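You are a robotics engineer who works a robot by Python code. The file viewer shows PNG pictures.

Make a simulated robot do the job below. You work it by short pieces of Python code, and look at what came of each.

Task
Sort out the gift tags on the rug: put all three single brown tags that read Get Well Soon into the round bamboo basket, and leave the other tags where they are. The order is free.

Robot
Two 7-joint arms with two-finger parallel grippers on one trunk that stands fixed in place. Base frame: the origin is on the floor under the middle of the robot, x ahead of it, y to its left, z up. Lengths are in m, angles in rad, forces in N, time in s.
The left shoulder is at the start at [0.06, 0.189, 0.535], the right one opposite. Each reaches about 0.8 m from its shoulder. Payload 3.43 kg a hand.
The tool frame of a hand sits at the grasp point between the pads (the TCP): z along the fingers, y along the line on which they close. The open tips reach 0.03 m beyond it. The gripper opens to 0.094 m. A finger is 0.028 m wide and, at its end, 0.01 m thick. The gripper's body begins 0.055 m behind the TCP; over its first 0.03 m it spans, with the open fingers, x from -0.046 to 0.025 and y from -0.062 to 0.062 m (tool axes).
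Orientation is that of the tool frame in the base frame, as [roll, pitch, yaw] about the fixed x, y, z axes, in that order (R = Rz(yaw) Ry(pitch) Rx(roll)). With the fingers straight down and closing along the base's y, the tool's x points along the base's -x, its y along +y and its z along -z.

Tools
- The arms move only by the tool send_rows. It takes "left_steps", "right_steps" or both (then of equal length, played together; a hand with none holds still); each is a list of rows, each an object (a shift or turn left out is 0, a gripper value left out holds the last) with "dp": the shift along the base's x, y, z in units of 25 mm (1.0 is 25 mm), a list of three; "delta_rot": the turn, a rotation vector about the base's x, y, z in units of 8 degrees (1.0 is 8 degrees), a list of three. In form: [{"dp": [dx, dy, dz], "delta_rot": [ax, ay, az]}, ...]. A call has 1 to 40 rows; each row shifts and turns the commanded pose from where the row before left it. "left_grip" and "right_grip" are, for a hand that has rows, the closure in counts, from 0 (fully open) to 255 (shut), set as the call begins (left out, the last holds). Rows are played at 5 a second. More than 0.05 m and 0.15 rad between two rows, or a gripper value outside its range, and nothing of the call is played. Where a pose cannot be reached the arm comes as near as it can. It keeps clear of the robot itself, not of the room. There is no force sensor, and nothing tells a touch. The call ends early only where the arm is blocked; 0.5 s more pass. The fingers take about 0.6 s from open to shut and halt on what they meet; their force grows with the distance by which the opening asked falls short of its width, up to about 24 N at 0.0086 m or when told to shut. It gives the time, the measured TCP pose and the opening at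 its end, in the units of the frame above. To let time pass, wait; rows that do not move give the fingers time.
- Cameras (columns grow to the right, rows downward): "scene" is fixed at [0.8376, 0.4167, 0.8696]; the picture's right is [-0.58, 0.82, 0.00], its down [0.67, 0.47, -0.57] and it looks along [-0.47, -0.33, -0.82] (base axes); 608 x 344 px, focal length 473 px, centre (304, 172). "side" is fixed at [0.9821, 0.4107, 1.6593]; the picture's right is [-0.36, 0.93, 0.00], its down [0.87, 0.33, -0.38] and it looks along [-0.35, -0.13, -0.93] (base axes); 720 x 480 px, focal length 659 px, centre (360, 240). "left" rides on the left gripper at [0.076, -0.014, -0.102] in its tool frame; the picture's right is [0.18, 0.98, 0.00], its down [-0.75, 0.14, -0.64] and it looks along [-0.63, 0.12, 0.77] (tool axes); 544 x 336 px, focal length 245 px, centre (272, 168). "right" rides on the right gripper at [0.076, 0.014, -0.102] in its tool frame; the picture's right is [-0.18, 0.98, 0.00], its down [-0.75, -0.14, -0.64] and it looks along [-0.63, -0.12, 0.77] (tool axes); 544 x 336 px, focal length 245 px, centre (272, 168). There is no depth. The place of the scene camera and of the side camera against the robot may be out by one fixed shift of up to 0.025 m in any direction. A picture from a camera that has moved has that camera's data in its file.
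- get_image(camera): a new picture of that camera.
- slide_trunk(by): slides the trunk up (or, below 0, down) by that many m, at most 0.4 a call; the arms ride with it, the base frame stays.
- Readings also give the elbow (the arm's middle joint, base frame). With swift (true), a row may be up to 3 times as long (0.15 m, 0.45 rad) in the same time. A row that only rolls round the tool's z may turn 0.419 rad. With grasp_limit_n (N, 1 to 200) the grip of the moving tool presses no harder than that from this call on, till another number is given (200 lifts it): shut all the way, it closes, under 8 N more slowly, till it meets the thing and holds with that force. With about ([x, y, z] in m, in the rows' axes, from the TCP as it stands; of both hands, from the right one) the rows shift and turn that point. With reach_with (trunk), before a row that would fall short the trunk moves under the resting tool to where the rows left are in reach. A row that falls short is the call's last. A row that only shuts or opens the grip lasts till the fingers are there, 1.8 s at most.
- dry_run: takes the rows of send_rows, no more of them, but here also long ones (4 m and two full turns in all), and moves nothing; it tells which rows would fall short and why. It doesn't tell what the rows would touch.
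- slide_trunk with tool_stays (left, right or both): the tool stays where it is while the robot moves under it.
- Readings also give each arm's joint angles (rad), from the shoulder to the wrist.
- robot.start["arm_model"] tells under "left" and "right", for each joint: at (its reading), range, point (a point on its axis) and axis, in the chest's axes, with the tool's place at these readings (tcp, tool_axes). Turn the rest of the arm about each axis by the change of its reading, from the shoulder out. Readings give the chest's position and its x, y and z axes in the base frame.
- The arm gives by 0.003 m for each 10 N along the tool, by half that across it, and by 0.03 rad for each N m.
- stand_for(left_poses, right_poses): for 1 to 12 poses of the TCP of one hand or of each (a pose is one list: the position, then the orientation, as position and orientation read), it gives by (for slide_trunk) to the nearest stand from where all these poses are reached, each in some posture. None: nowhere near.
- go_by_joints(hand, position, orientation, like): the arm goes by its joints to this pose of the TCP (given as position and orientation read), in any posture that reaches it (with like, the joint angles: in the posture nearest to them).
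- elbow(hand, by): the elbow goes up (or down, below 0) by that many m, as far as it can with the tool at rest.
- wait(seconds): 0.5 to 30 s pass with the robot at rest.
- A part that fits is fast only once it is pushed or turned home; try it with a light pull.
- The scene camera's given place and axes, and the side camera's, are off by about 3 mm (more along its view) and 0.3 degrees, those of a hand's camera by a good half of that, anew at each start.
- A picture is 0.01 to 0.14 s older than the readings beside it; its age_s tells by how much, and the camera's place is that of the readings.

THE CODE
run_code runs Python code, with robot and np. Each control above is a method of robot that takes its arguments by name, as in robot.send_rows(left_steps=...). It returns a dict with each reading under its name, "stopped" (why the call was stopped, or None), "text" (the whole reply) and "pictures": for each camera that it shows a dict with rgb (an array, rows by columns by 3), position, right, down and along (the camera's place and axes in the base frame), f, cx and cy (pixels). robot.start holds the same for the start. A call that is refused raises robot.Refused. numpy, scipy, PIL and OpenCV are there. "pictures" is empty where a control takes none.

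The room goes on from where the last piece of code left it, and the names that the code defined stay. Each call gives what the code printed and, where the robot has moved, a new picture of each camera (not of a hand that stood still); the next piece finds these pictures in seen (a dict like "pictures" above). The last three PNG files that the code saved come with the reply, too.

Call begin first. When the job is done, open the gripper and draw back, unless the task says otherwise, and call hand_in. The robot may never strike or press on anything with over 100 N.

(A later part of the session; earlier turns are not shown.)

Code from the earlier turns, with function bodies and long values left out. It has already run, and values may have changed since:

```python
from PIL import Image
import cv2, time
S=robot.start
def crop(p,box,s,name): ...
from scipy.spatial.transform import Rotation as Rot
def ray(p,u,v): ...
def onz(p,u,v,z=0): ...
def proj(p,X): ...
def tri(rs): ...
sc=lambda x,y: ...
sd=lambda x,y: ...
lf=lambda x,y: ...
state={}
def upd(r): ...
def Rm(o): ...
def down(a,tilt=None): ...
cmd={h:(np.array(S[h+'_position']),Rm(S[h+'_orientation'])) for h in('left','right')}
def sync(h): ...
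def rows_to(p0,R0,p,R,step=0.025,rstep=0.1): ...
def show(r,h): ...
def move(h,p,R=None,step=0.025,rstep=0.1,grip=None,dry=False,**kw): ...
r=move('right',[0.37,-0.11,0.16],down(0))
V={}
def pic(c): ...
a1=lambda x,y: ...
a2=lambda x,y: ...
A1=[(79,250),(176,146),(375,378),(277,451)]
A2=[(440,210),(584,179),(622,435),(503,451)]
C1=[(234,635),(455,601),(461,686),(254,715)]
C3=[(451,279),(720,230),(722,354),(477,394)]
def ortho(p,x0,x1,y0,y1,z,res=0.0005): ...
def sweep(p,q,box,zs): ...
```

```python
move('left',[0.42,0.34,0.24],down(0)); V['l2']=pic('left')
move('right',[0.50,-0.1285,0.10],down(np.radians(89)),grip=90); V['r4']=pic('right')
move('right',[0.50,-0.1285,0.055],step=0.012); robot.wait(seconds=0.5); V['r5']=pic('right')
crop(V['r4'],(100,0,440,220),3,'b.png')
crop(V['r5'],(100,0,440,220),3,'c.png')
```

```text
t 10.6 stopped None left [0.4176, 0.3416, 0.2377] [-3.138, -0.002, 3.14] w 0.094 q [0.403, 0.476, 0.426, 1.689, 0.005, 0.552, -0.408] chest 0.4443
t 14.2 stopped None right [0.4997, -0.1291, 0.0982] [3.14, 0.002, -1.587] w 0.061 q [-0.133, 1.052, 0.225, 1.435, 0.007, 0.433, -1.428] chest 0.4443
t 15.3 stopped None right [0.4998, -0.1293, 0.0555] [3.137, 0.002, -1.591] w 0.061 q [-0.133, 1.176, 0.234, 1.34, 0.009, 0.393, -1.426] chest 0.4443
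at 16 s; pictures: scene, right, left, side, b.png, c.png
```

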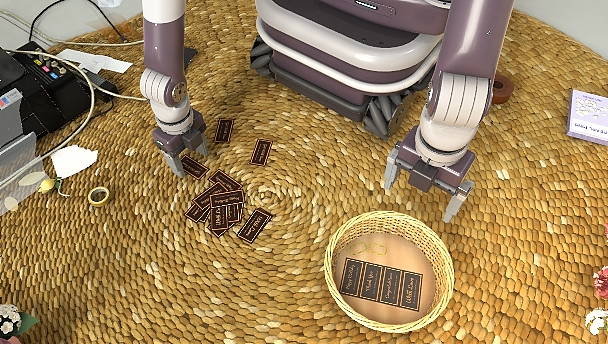

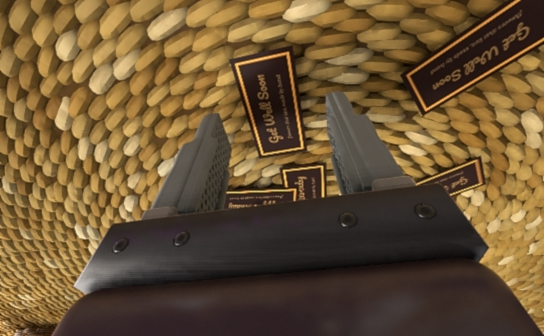

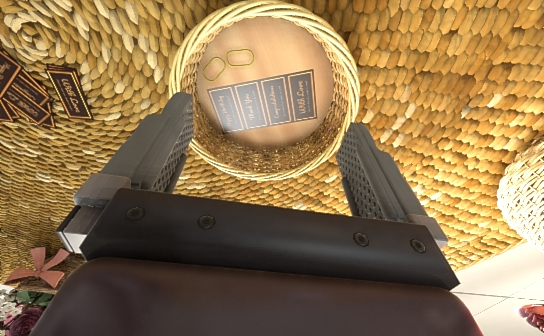

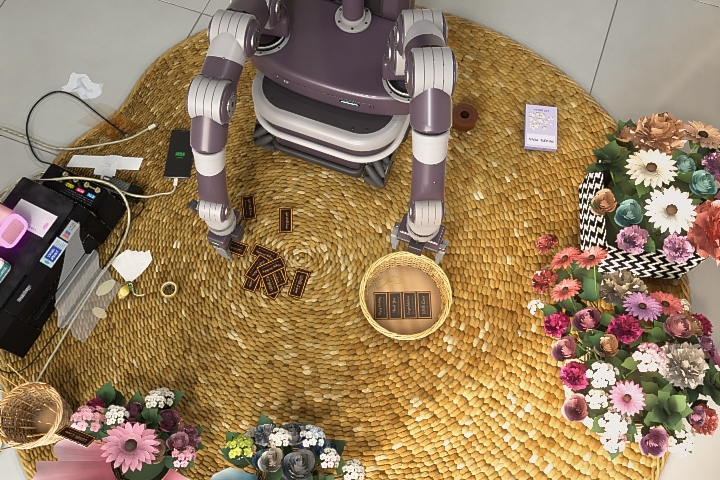

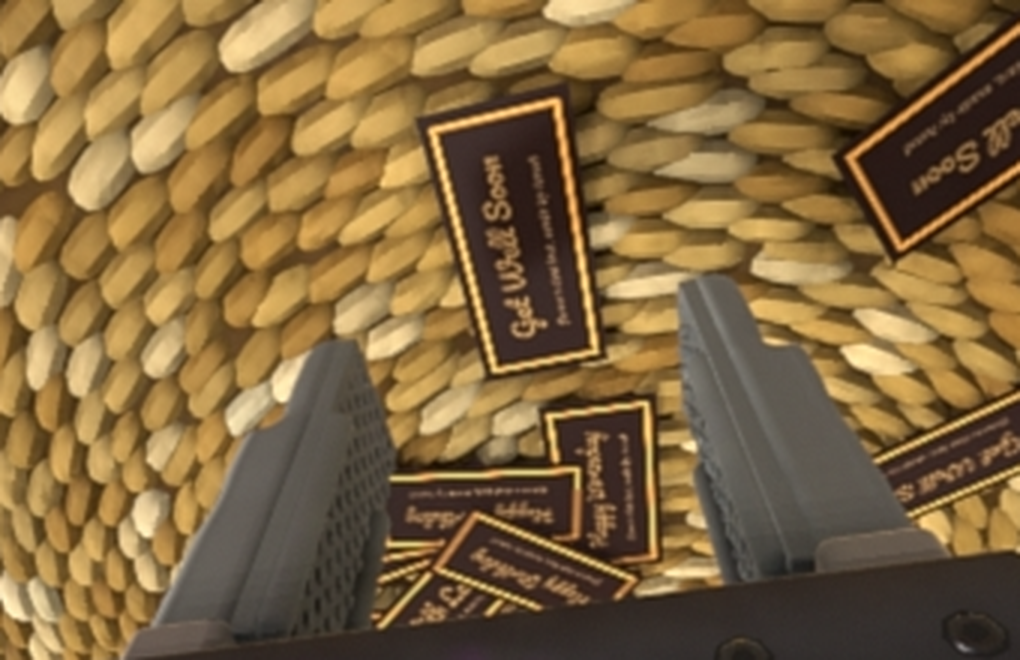

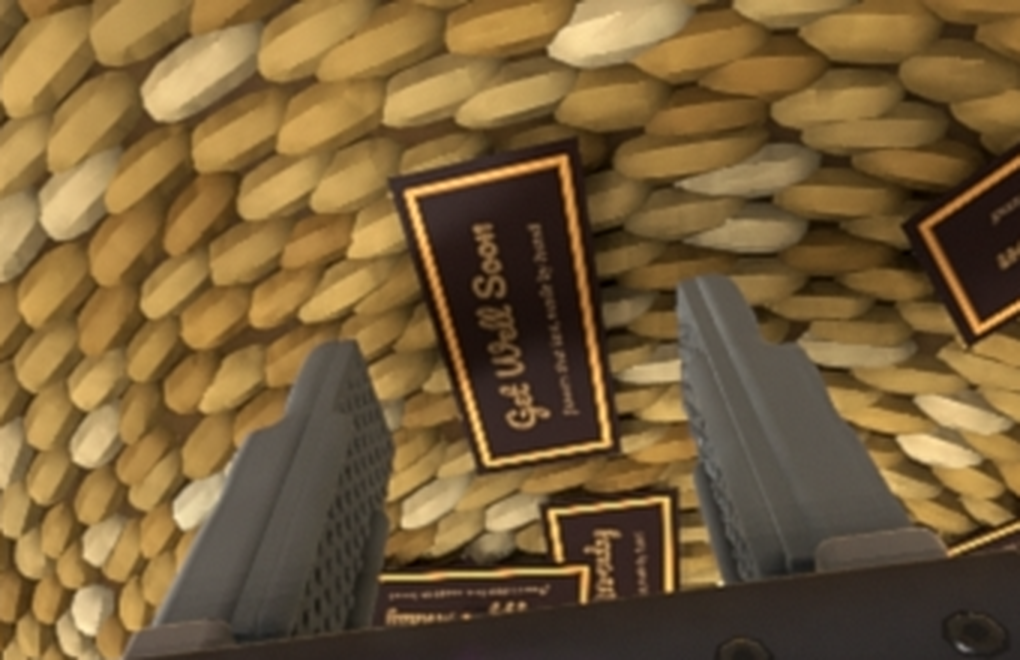

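```python
# corners order: (x-,y-),(x-,y+),(x+,y+),(x+,y-)
C4=[(567,84),(606,358),(487,379),(416,118)]; C5=[(577,138),(620,451),(478,474),(388,178)]
for q1,q3,q4,q5 in zip(C1,C3,C4,C5):
    print(tri([ray(V['r1'],*a1(*q1)),ray(V['r3'],*a2(*q3)),ray(V['r4'],*a2(*q4)),ray(V['r5'],*a2(*q5))])[0], tri([ray(V['r3'],*a2(*q3)),ray(V['r5'],*a2(*q5))])[0], onz(V['r5'],*a2(*q5),0.004))
for o in sweep(V['r3'],V['r5'],(0.46,0.54,-0.18,-0.11),np.arange(0,0.012,0.001)):print(o)
```

```text
[ 0.4807 -0.1658  0.0049] [ 0.4805 -0.166   0.0047] [ 0.4799 -0.1665  0.004 ]
[ 0.4805 -0.0919  0.0048] [ 0.4805 -0.0921  0.0052] [ 0.4802 -0.0916  0.004 ]
[ 0.5171 -0.0926  0.0054] [ 0.5177 -0.092   0.0049] [ 0.5173 -0.0919  0.004 ]
[ 0.5176 -0.1666  0.005 ] [ 0.5176 -0.1667  0.0054] [ 0.5173 -0.1669  0.004 ]
(np.float64(0.0), 0.274, 0.755, 6, -3)
(np.float64(0.001), 0.322, 0.755, 5, -2)
(np.float64(0.002), 0.378, 0.752, 4, -1)
(np.float64(0.003), 0.437, 0.755, 4, 0)
(np.float64(0.004), 0.495, 0.761, 3, 1)
(np.float64(0.005), 0.54, 0.763, 2, 2)
(np.float64(0.006), 0.557, 0.76, 1, 3)
(np.float64(0.007), 0.533, 0.753, 0, 4)
(np.float64(0.008), 0.473, 0.756, 0, 4)
(np.float64(0.009), 0.384, 0.762, -1, 5)
(np.float64(0.01), 0.281, 0.765, -2, 6)
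(np.float64(0.011), 0.179, 0.763, -3, 7)
at 16 s; pictures: none, as the robot has not moved
```

```python
move('right',[0.4993,-0.1288,0.040],step=0.005)
for z in (0.038,0.037,0.036,0.035,0.034,0.033,0.032):
    r=move('right',[0.4993,-0.1288,z]); print('   cmd',z,'diff',round(r['right_position'][2]-z,4))
V['r6']=pic('right'); crop(V['r6'],(160,20,400,200),4,'c.png')
```

```text
t 17.0 stopped None right [0.4993, -0.1313, 0.0391] [3.137, 0.002, -1.591] w 0.061 q [-0.131, 1.22, 0.236, 1.307, 0.009, 0.382, -1.428] chest 0.4443
t 17.5 stopped None right [0.499, -0.1305, 0.0376] [3.138, 0.002, -1.593] w 0.0605 q [-0.131, 1.223, 0.236, 1.304, 0.005, 0.38, -1.424] chest 0.4444
   cmd 0.038 diff -0.0004
t 18.0 stopped None right [0.499, -0.1305, 0.0375] [3.14, 0.0, -1.59] w 0.0604 q [-0.133, 1.222, 0.237, 1.306, 0.003, 0.375, -1.421] chest 0.4444
   cmd 0.037 diff 0.0005
t 18.3 stopped None right [0.4989, -0.1305, 0.0375] [3.14, 0.0, -1.59] w 0.0604 q [-0.133, 1.222, 0.237, 1.306, 0.002, 0.375, -1.421] chest 0.4444
   cmd 0.036 diff 0.0015
t 18.6 stopped None right [0.499, -0.1305, 0.0375] [3.14, 0.0, -1.59] w 0.0604 q [-0.133, 1.222, 0.237, 1.306, 0.002, 0.375, -1.421] chest 0.4444
   cmd 0.035 diff 0.0025
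t 18.9 stopped None right [0.499, -0.1305, 0.0375] [3.14, 0.0, -1.59] w 0.0604 q [-0.133, 1.223, 0.237, 1.306, 0.002, 0.375, -1.421] chest 0.4444
   cmd 0.034 diff 0.0035
t 19.2 stopped None right [0.499, -0.1305, 0.0375] [3.14, 0.0, -1.59] w 0.0604 q [-0.133, 1.223, 0.237, 1.304, 0.002, 0.377, -1.421] chest 0.4445
   cmd 0.033 diff 0.0045
t 19.5 stopped None right [0.499, -0.1305, 0.0375] [3.14, 0.0, -1.59] w 0.0604 q [-0.133, 1.223, 0.237, 1.304, 0.003, 0.377, -1.421] chest 0.4446
   cmd 0.032 diff 0.0055
at 20 s; pictures: scene, right, side, c.png
```

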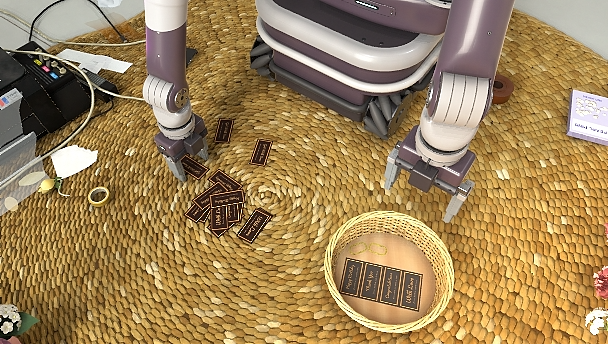

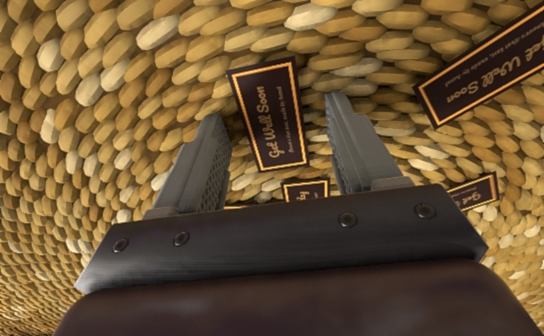

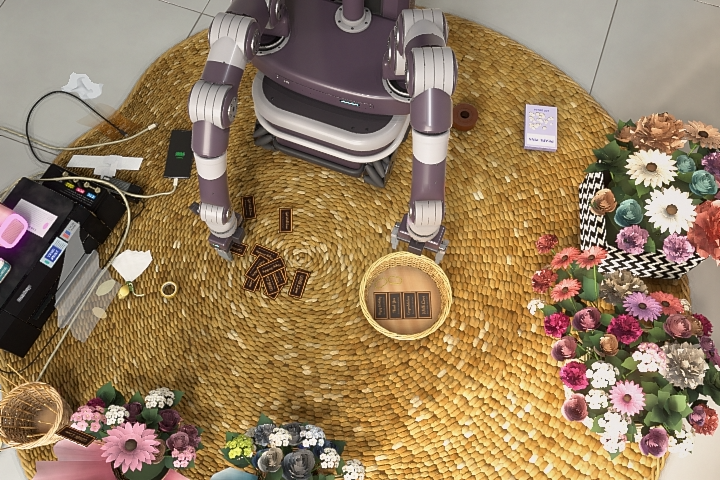

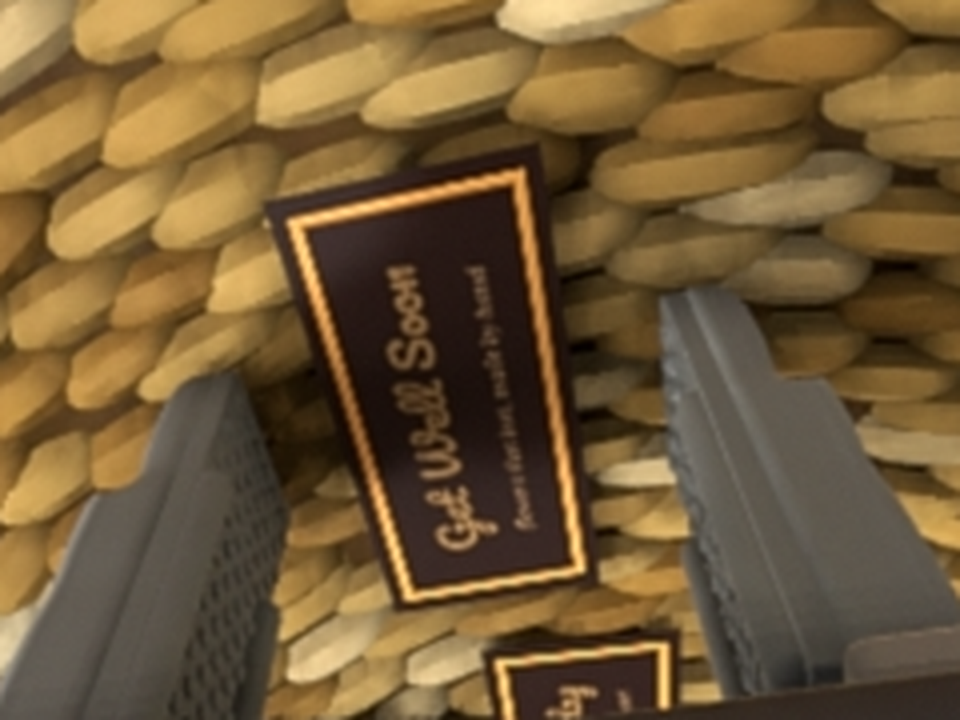

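```python
move('right',[0.4993,-0.1288,0.0372])
def grip(h,g,n=1,**kw):
    r=upd(robot.send_rows(**{h+'_steps':[{'dp':[0,0,0]}]*n,h+'_grip':g},**kw)); show(r,h); return r
grip('right',255,n=6,grasp_limit_n=10)
V['r7']=pic('right'); crop(V['r7'],(160,20,400,200),4,'c.png')
```

```text
t 20.0 stopped None right [0.4987, -0.1305, 0.0375] [3.14, 0.0, -1.59] w 0.0608 q [-0.133, 1.218, 0.239, 1.307, 0.002, 0.375, -1.419] chest 0.4448
t 22.9 stopped None right [0.4994, -0.1299, 0.0377] [3.14, 0.0, -1.59] w 0.0107 q [-0.134, 1.22, 0.239, 1.306, 0.0, 0.375, -1.415] chest 0.4451
at 23 s; pictures: scene, right, side, c.png
```

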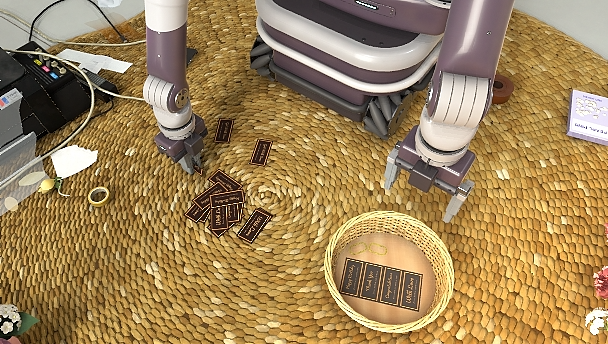

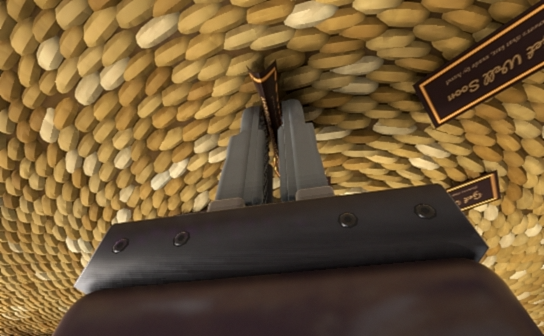

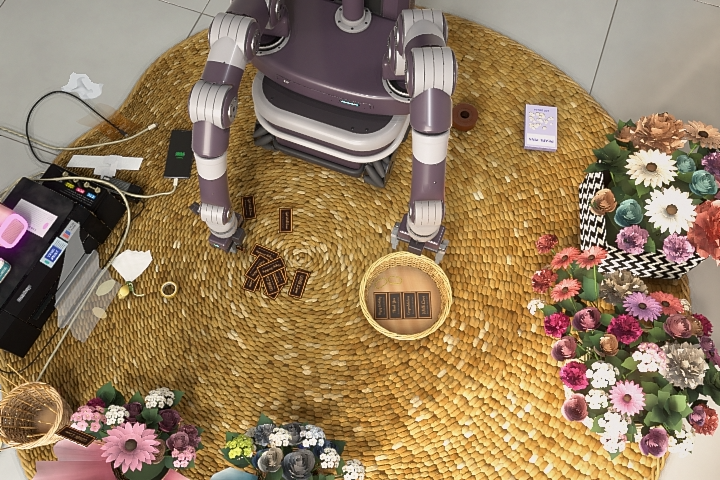

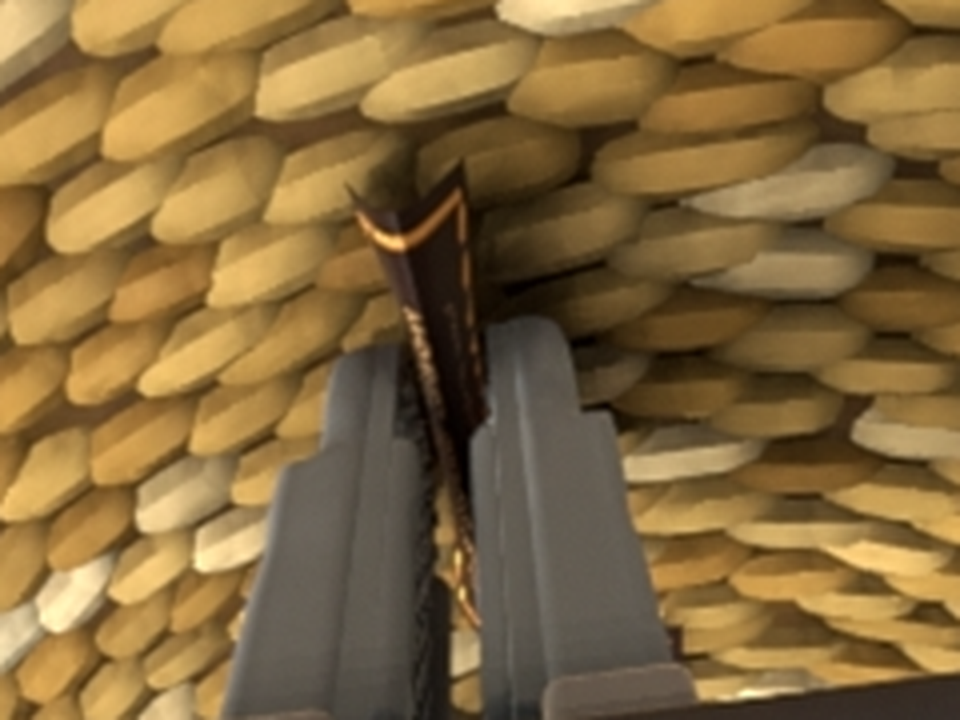

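```python
grip('right',190,n=4)
V['r8']=pic('right'); crop(V['r8'],(160,20,400,200),4,'c.png')
crop(pic('scene'),(150,110,250,200),8,'b.png')
```

```text
t 24.1 stopped None right [0.4995, -0.1298, 0.0377] [3.14, 0.0, -1.59] w 0.0236 q [-0.134, 1.222, 0.237, 1.304, 0.002, 0.377, -1.417] chest 0.4451
at 24 s; pictures: scene, right, side, c.png, b.png
```

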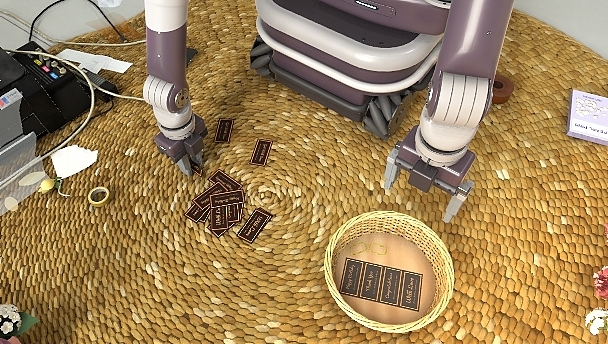

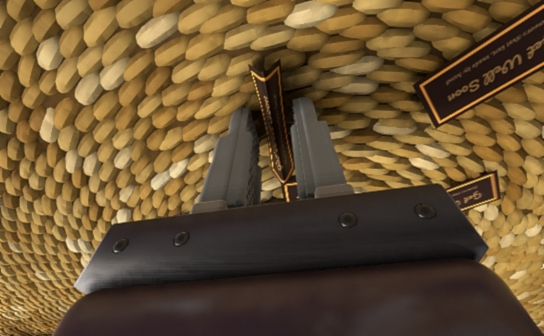

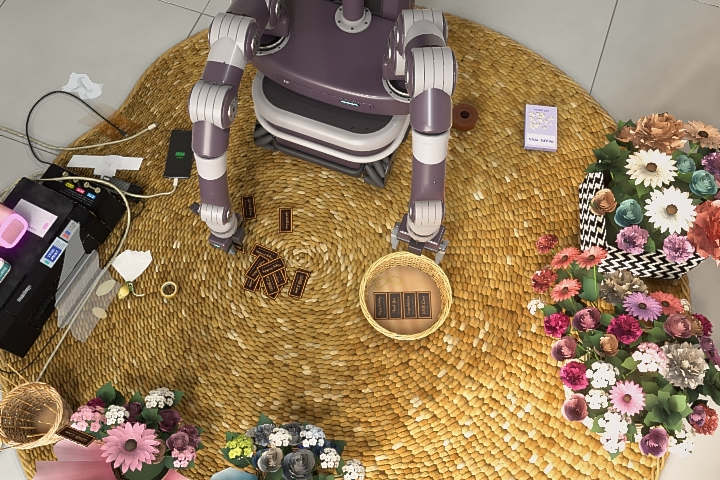

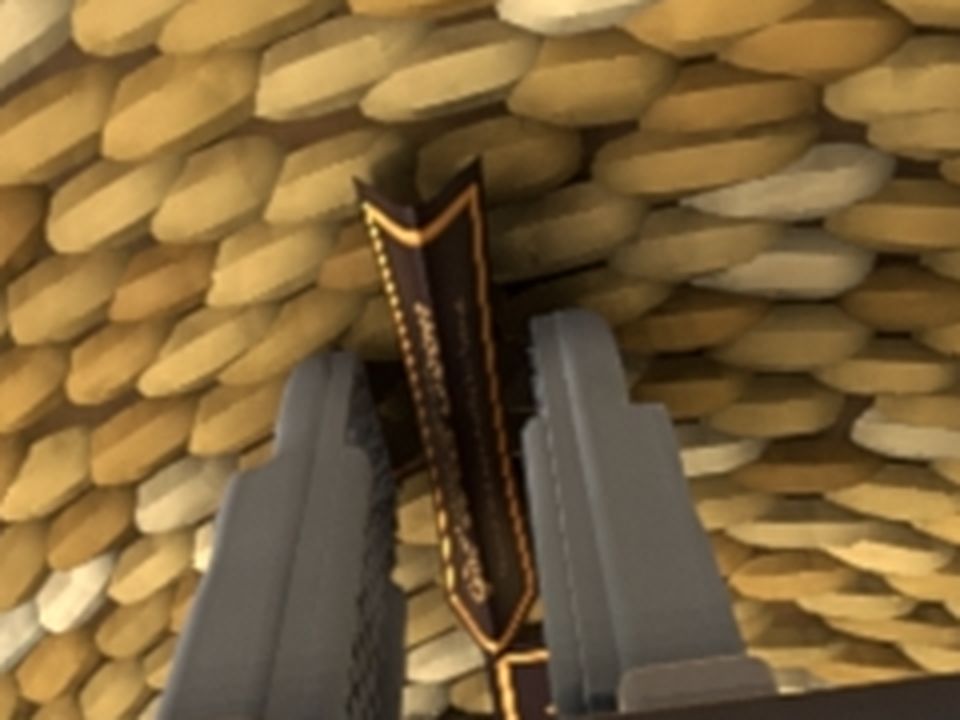

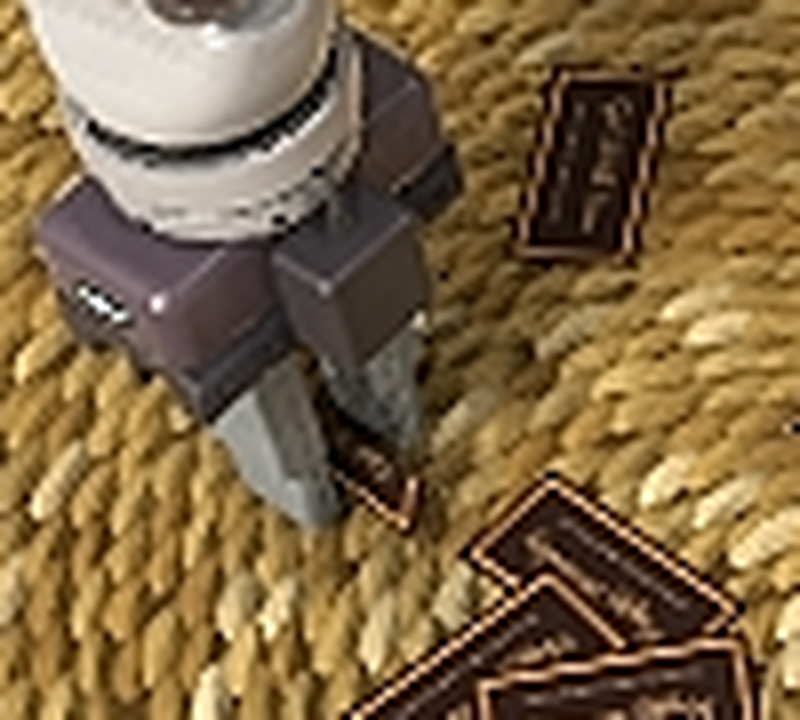

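```python
a3=lambda x,y:(160+x/4,20+y/4)
p=V['r8']
print('crease',onz(p,*a3(415,205),0.005),onz(p,*a3(497,655),0.005))
for z in (0.012,0.016,0.020,0.023):
    print(z,'L',onz(p,*a3(356,178),z),onz(p,*a3(445,595),z),'R',onz(p,*a3(480,157),z),onz(p,*a3(537,595),z))
robot.wait(seconds=5)
V['r9']=pic('right'); crop(V['r9'],(220,40,340,200),6,'c.png')
```

```text
crease [ 0.4971 -0.1626  0.005 ] [ 0.5008 -0.078   0.005 ]
0.012 L [ 0.5029 -0.1696  0.012 ] [ 0.5062 -0.1003  0.012 ] R [ 0.4872 -0.1688  0.012 ] [ 0.4908 -0.0971  0.012 ]
0.016 L [ 0.5023 -0.1707  0.016 ] [ 0.5055 -0.1036  0.016 ] R [ 0.4871 -0.17    0.016 ] [ 0.4906 -0.1005  0.016 ]
0.02 L [ 0.5017 -0.1718  0.02  ] [ 0.5047 -0.1069  0.02  ] R [ 0.487  -0.1711  0.02  ] [ 0.4904 -0.1039  0.02  ]
0.023 L [ 0.5012 -0.1726  0.023 ] [ 0.5042 -0.1094  0.023 ] R [ 0.4869 -0.172   0.023 ] [ 0.4902 -0.1064  0.023 ]
at 29 s; pictures: scene, side, c.png
```

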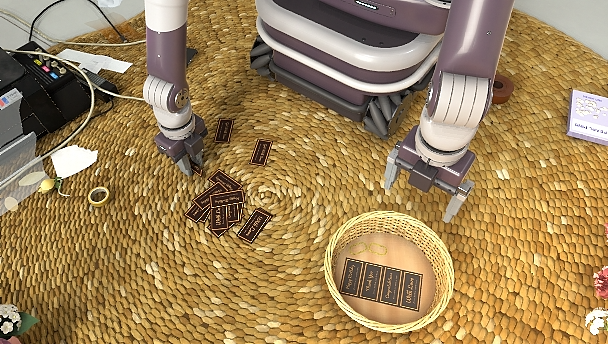

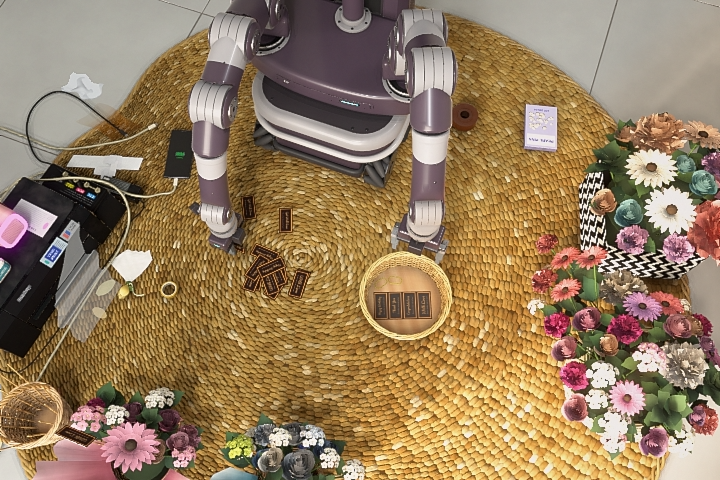

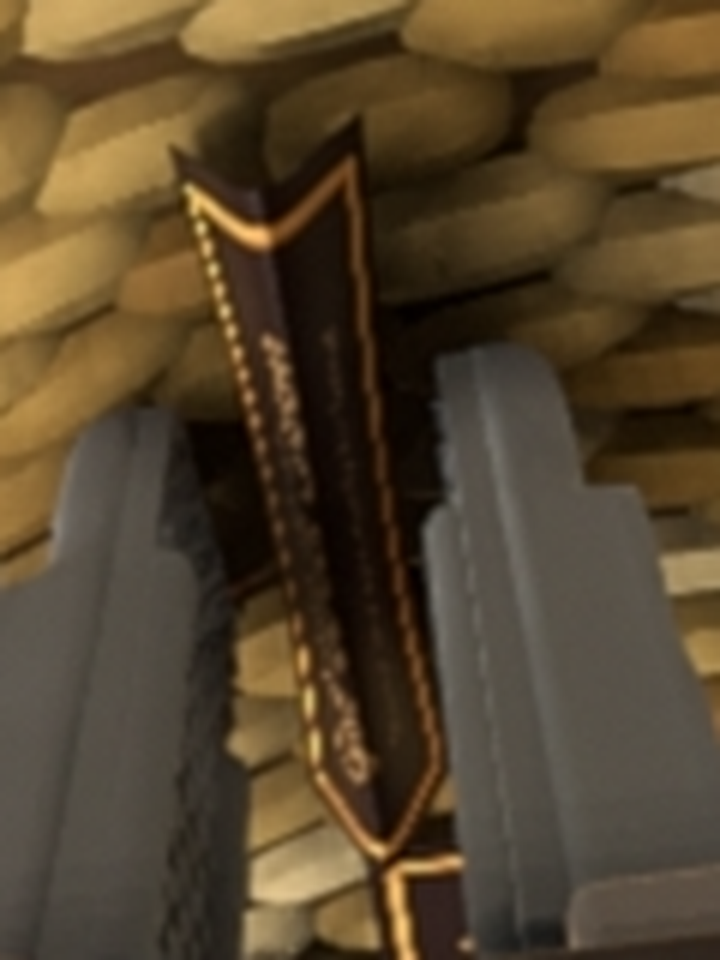

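```python
move('right',[0.498,-0.1288,0.0385])
grip('right',222,n=4,grasp_limit_n=4)
move('right',[0.498,-0.1288,0.058],step=0.005)
V['r10']=pic('right'); crop(V['r10'],(160,20,400,200),4,'c.png')
crop(pic('scene'),(150,110,250,200),8,'b.png')
p0,R0=cmd['right']
rows=rows_to(p0,R0,[0.498,-0.129,0.09],R0)+rows_to(np.array([0.498,-0.129,0.09]),R0,[0.40,0.09,0.09],down(0.5))+rows_to(np.array([0.40,0.09,0.09]),down(0.5),[0.40,0.09,0.036],down(0.5))
print(robot.dry_run(right_steps=rows)['text'])
```

```text
t 29.6 stopped None right [0.4983, -0.1279, 0.0387] [3.14, 0.0, -1.59] w 0.0237 q [-0.134, 1.216, 0.241, 1.311, 0.0, 0.372, -1.414] chest 0.445
t 31.8 stopped None right [0.4983, -0.1283, 0.0388] [-3.141, 0.002, -1.59] w 0.0124 q [-0.133, 1.215, 0.243, 1.312, 0.007, 0.367, -1.422] chest 0.4451
t 32.9 stopped None right [0.4984, -0.1293, 0.0574] [-3.137, 0.001, -1.595] w 0.0124 q [-0.133, 1.154, 0.25, 1.36, 0.007, 0.375, -1.422] chest 0.4451
every row is in reach
at 33 s; pictures: scene, right, side, c.png, b.png
```

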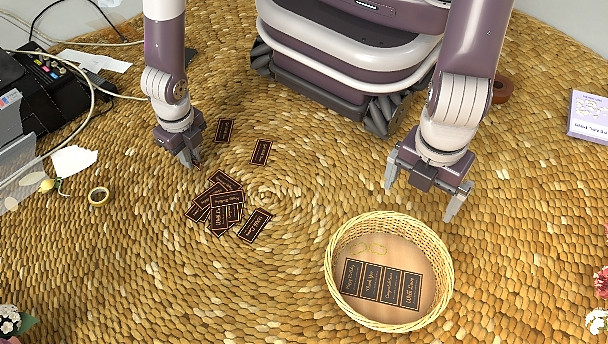

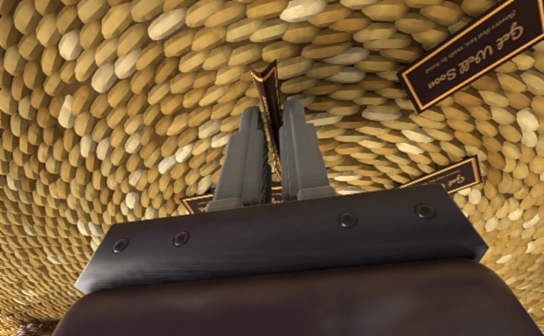

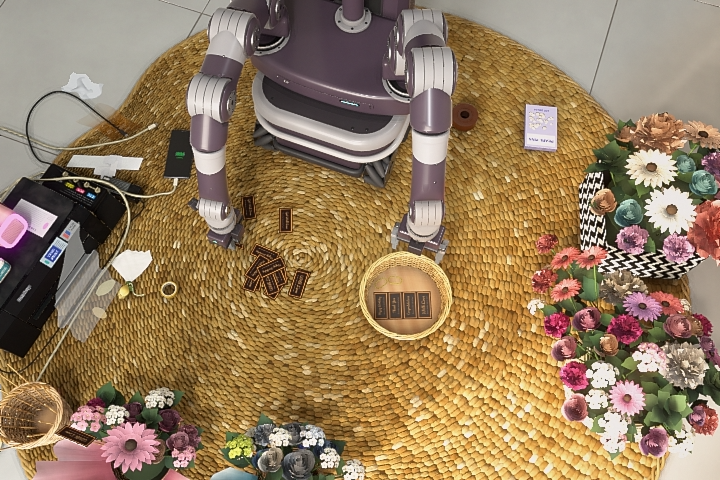

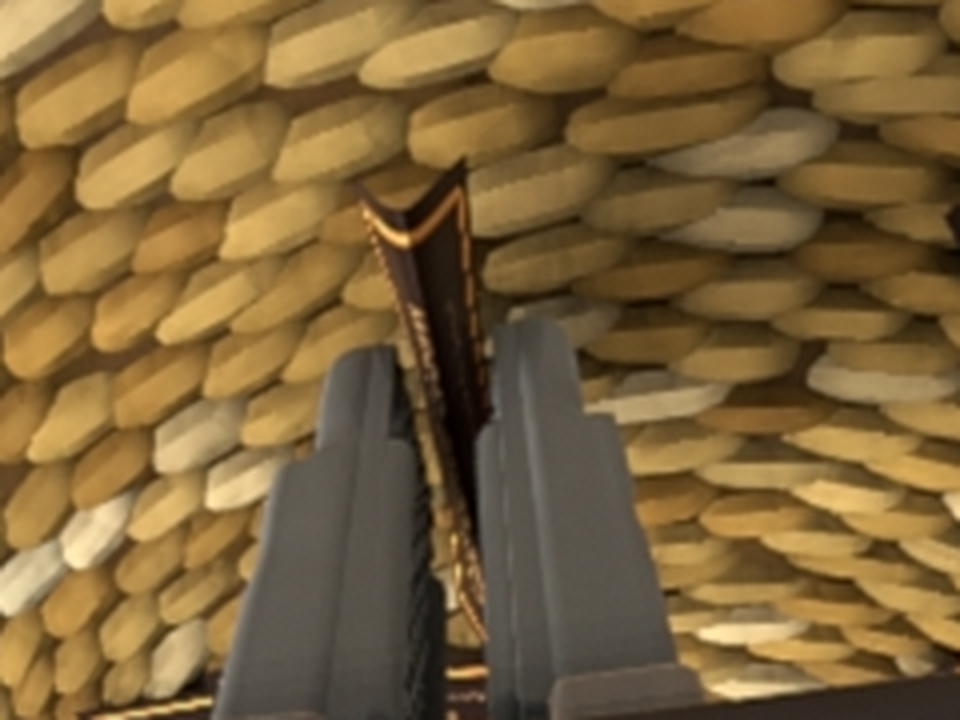

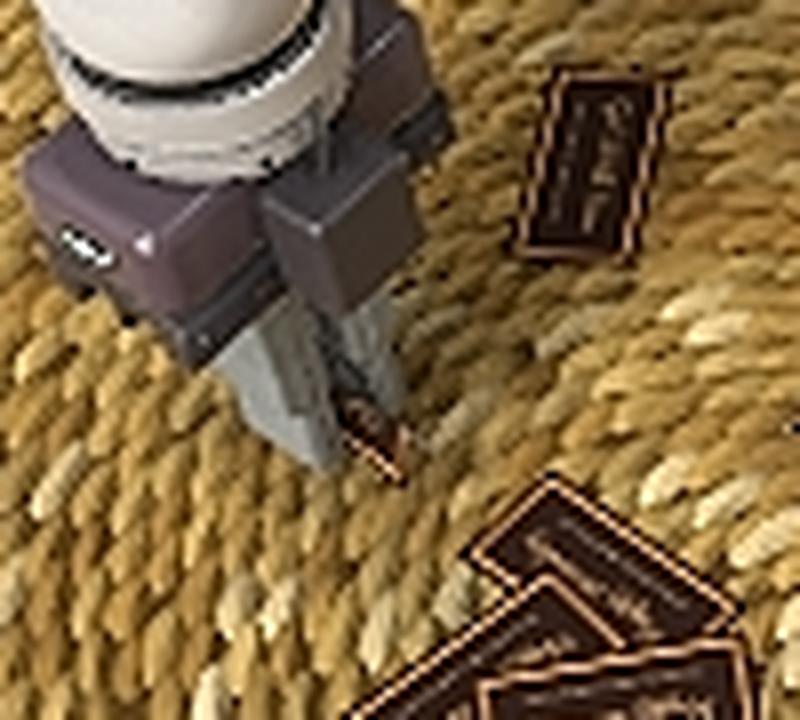

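```python
move('right',[0.47,-0.125,0.075],step=0.012)
move('right',[0.43,-0.06,0.075],down(1.0),step=0.015)
move('right',[0.40,0.09,0.075],down(0.0),step=0.015)
V['r11']=pic('right')
move('right',[0.40,0.09,0.045],step=0.008)
move('right',[0.40,0.09,0.0392],step=0.003)
V['r12']=pic('right'); crop(V['r12'],(160,20,400,200),4,'c.png')
```

```text
t 33.9 stopped None right [0.4694, -0.1257, 0.075] [-3.137, 0.001, -1.595] w 0.0124 q [-0.152, 1.035, 0.304, 1.499, 0.007, 0.298, -1.405] chest 0.4451
t 35.6 stopped None right [0.4292, -0.0616, 0.073] [3.138, -0.002, -2.146] w 0.0123 q [-0.332, 0.99, 0.349, 1.571, 0.005, 0.236, -0.668] chest 0.4451
t 38.1 stopped None right [0.3999, 0.088, 0.0742] [-3.141, -0.002, 3.136] w 0.0123 q [-0.684, 1.089, 0.272, 1.391, 0.002, 0.389, 0.689] chest 0.4451
t 39.3 stopped None right [0.4009, 0.0885, 0.0446] [3.14, -0.002, 3.137] w 0.0123 q [-0.682, 1.178, 0.274, 1.319, 0.005, 0.37, 0.681] chest 0.4451
t 40.2 stopped None right [0.3994, 0.088, 0.0387] [3.14, -0.002, 3.137] w 0.0123 q [-0.682, 1.194, 0.274, 1.309, 0.005, 0.365, 0.681] chest 0.4451
at 40 s; pictures: scene, right, side, c.png
```

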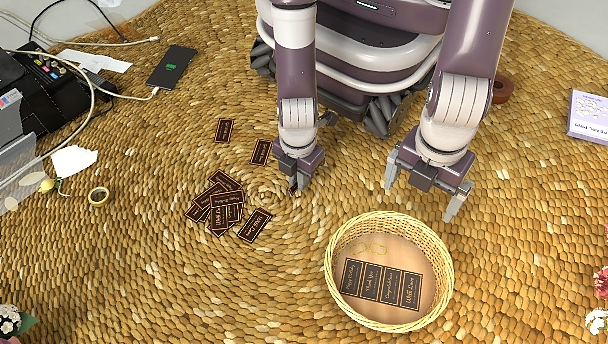

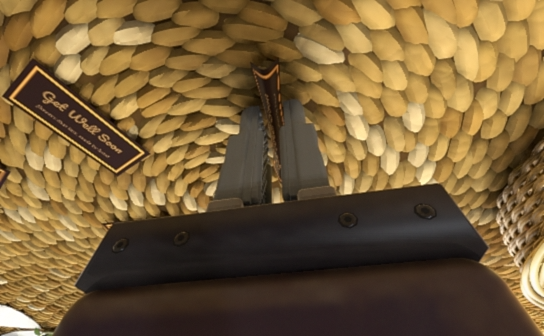

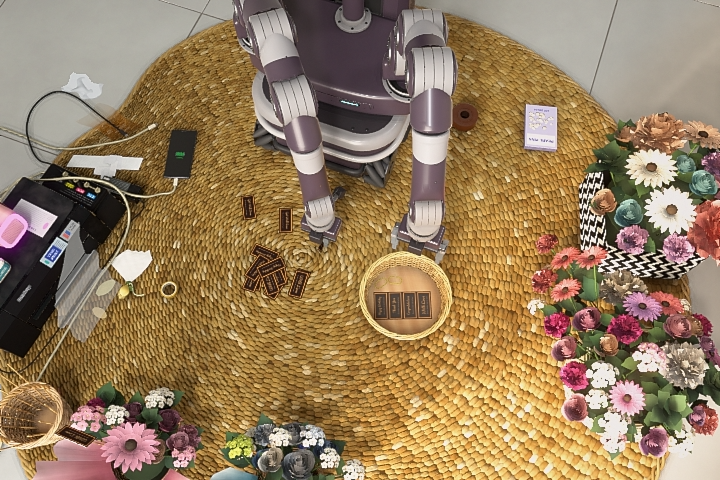

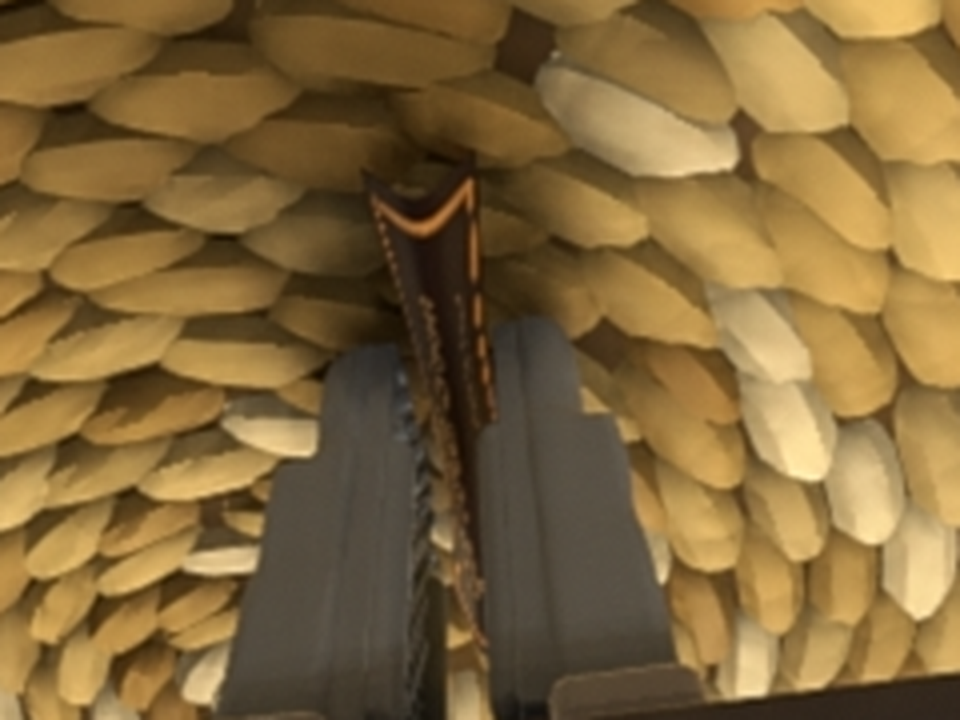

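```python
move('right',[0.40,0.09,0.0385])
grip('right',205,n=3); grip('right',160,n=3)
V['r13']=pic('right'); crop(V['r13'],(200,30,360,210),5,'a.png')
move('right',[0.40,0.09,0.075],step=0.008)
move('right',[0.40,0.09,0.075],down(np.pi/2),grip=0); robot.wait(seconds=0.5)
V['r14']=pic('right'); crop(V['r14'],(180,40,380,180),5,'b.png')
crop(pic('scene'),(250,140,350,230),8,'c.png')
```

```text
t 40.8 stopped None right [0.4006, 0.0884, 0.0392] [3.14, -0.002, 3.138] w 0.0124 q [-0.682, 1.196, 0.274, 1.306, 0.005, 0.363, 0.681] chest 0.4451
t 41.8 stopped None right [0.4005, 0.0884, 0.0392] [-3.141, -0.002, 3.138] w 0.0184 q [-0.682, 1.197, 0.274, 1.306, 0.003, 0.365, 0.682] chest 0.4451
t 43.0 stopped stopped in row 1 (right hand): the arm was blocked; the commanded pose is now the measured one right [0.4004, 0.088, 0.0394] [-3.139, -0.006, 3.139] w 0.0301 q [-0.682, 1.196, 0.274, 1.306, 0.0, 0.367, 0.688] chest 0.4451
t 44.4 stopped None right [0.4, 0.0876, 0.0752] [-3.137, -0.006, 3.139] w 0.0264 q [-0.682, 1.084, 0.279, 1.386, -0.002, 0.394, 0.688] chest 0.4451
t 47.8 stopped None right [0.3997, 0.0875, 0.075] [3.14, -0.005, -1.58] w 0.0939 q [-0.684, 1.077, 0.298, 1.374, -0.009, 0.398, -0.869] chest 0.4451
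at 48 s; pictures: scene, right, side, a.png, b.png, c.png
```

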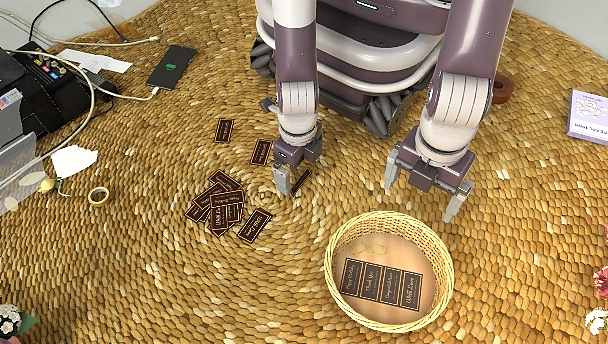

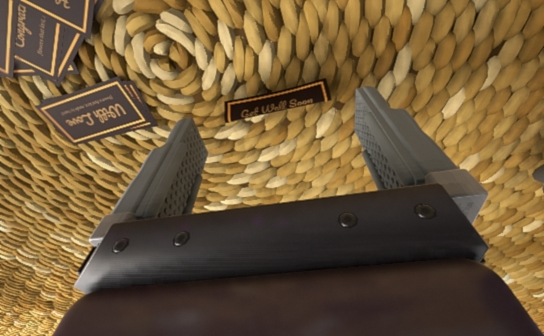

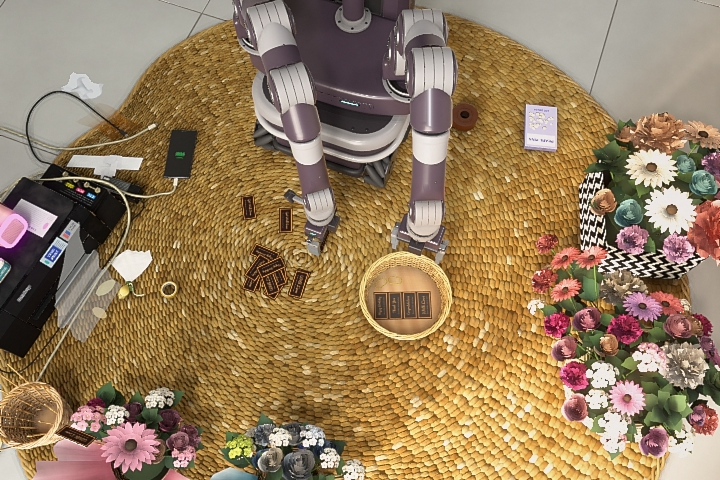

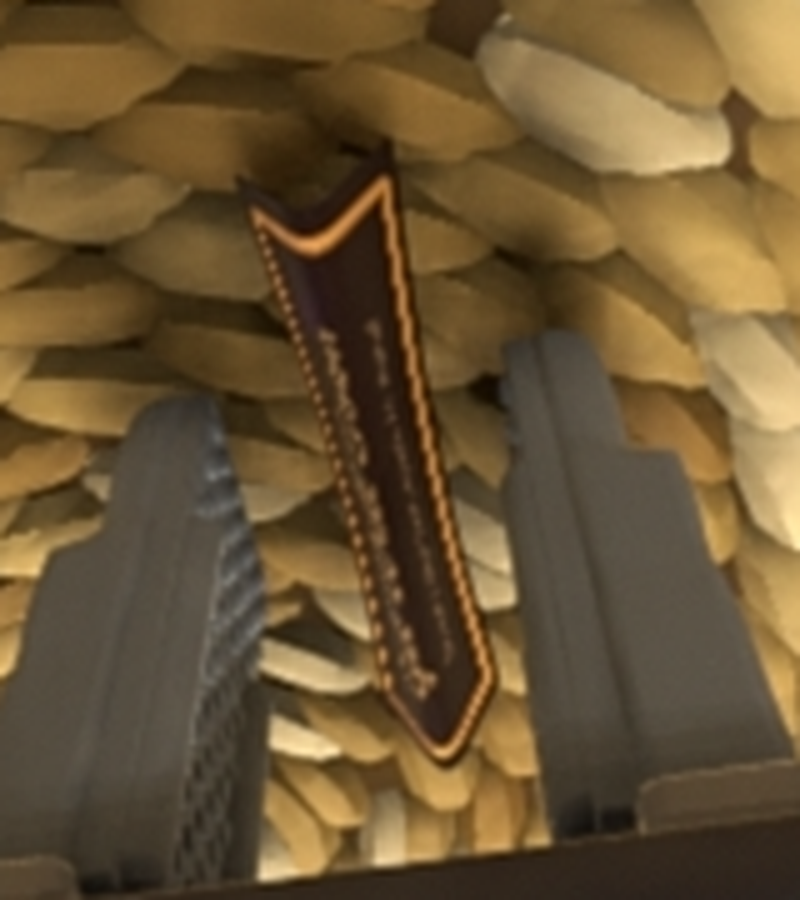

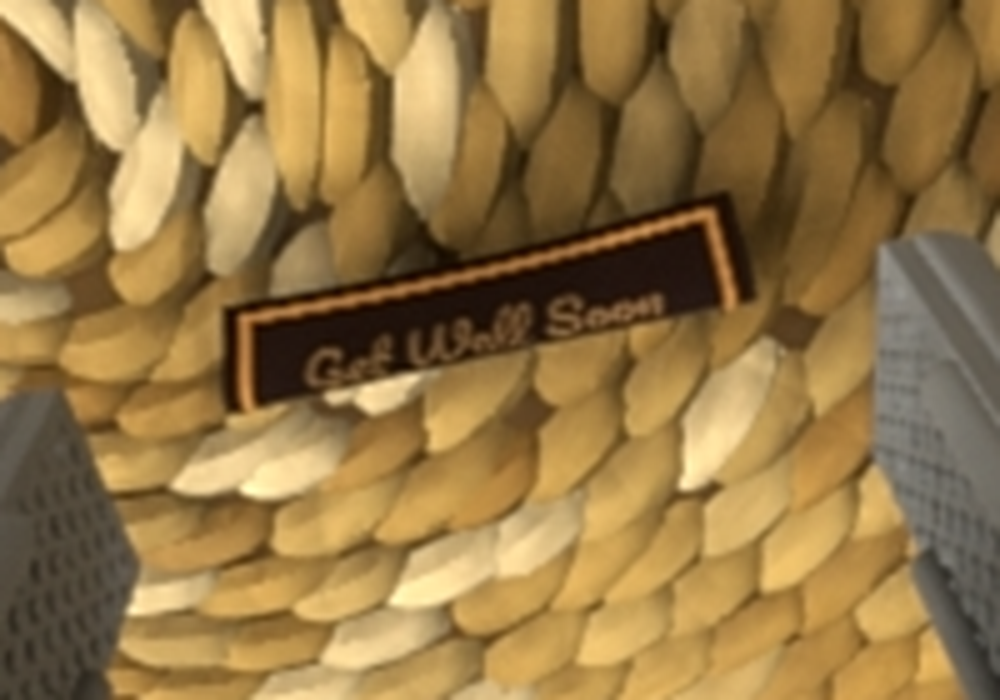

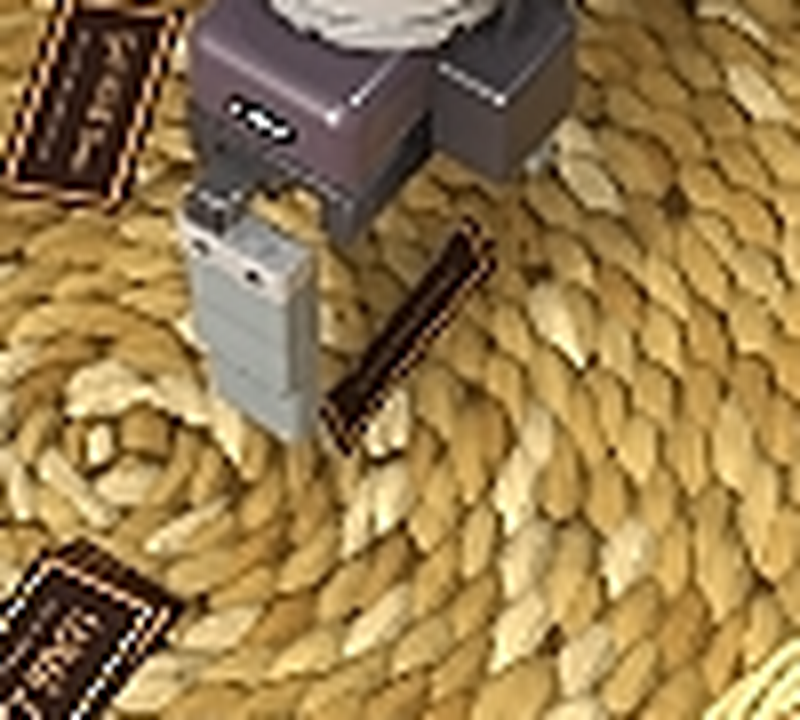

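```python
f13=lambda x,y:ray(V['r13'],200+x/5,30+y/5); f14=lambda x,y:ray(V['r14'],180+x/5,40+y/5)
print('edge -x',tri([f13(237,176),f14(728,192)]))
print('edge +x',tri([f13(385,695),f14(222,305)]))
print('ridge -x',tri([f13(303,222),f14(757,298)]))
print('ridge +x',tri([f13(445,768),f14(228,412)]))
print(onz(V['r13'],200+388/5,30+138/5,0.006),onz(V['r13'],200+497/5,30+685/5,0.006),onz(V['r13'],200+237/5,30+176/5,0.006),onz(V['r13'],200+385/5,30+695/5,0.006))
```

```text
edge -x (array([0.3607, 0.0811, 0.004 ]), [np.float64(0.001290175032535266), np.float64(0.001290175032535332)])
edge +x (array([0.4362, 0.0838, 0.0026]), [np.float64(0.0011260570814451282), np.float64(0.0011260570814450763)])
ridge -x (array([0.3606, 0.0889, 0.0225]), [np.float64(0.0014642220566299879), np.float64(0.0014642220566299503)])
ridge +x (array([0.435 , 0.0921, 0.021 ]), [np.float64(0.000953609226037948), np.float64(0.0009536092260378734)])
[0.3604 0.0984 0.006 ] [0.4356 0.1009 0.006 ] [0.3612 0.0822 0.006 ] [0.4345 0.0849 0.006 ]
at 48 s; pictures: none, as the robot has not moved
```

```python
move('right',[0.3985,0.0915,0.070],down(np.radians(92)),grip=170,grasp_limit_n=200)
robot.wait(seconds=0.7)
move('right',[0.3985,0.0915,0.059],step=0.004)
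ims=[]
def snap(c='right',box=(200,50,360,180),s=3):
    p=pic(c); im=Image.fromarray(p['rgb']).crop(box); ims.append(im.resize((im.width*s,im.height*s),Image.LANCZOS)); return p
def sheet(name,cols=3):
    w=max(i.width for i in ims);h=max(i.height for i in ims);rows=(len(ims)+cols-1)//cols
    o=Image.new('RGB',(w*cols,h*rows))
    for k,i in enumerate(ims):o.paste(i,((k%cols)*w,(k//cols)*h))
    o.save(name); ims.clear()
snap()
for z in (0.057,0.0555,0.054,0.0525,0.051):
    r=move('right',[0.3985,0.0915,z]); d=r['right_position'][2]-z; print('   cmd',z,'diff',round(d,4)); snap()
    if d>0.0025: break
sheet('a.png')
crop(pic('scene'),(250,140,350,230),8,'c.png')
```

```text
t 49.1 stopped None right [0.3985, 0.0902, 0.0709] [-3.139, -0.004, -1.54] w 0.0315 q [-0.691, 1.087, 0.302, 1.367, -0.012, 0.384, -0.899] chest 0.4451
t 50.8 stopped None right [0.3994, 0.0896, 0.0579] [-3.14, -0.004, -1.542] w 0.0315 q [-0.689, 1.122, 0.3, 1.339, -0.012, 0.377, -0.901] chest 0.4451
t 51.5 stopped None right [0.3983, 0.088, 0.0576] [-3.139, -0.004, -1.542] w 0.0315 q [-0.689, 1.126, 0.302, 1.337, -0.012, 0.375, -0.901] chest 0.4451
   cmd 0.057 diff 0.0006
t 51.9 stopped None right [0.3977, 0.089, 0.056] [-3.139, -0.004, -1.542] w 0.032 q [-0.689, 1.127, 0.302, 1.335, -0.012, 0.374, -0.901] chest 0.4451
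   cmd 0.0555 diff 0.0005
t 52.4 stopped None right [0.3976, 0.0886, 0.0547] [-3.139, -0.004, -1.542] w 0.032 q [-0.691, 1.129, 0.302, 1.333, -0.014, 0.374, -0.897] chest 0.4452
   cmd 0.054 diff 0.0007
t 53.3 stopped None right [0.3983, 0.0904, 0.0547] [-3.141, 0.001, -1.538] w 0.0324 q [-0.688, 1.134, 0.3, 1.328, 0.003, 0.375, -0.92] chest 0.4451
   cmd 0.0525 diff 0.0022
t 54.0 stopped None right [0.3978, 0.0901, 0.0547] [-3.141, 0.001, -1.538] w 0.0324 q [-0.688, 1.138, 0.3, 1.326, 0.003, 0.374, -0.92] chest 0.4451
   cmd 0.051 diff 0.0037
at 54 s; pictures: scene, right, side, a.png, c.png
```

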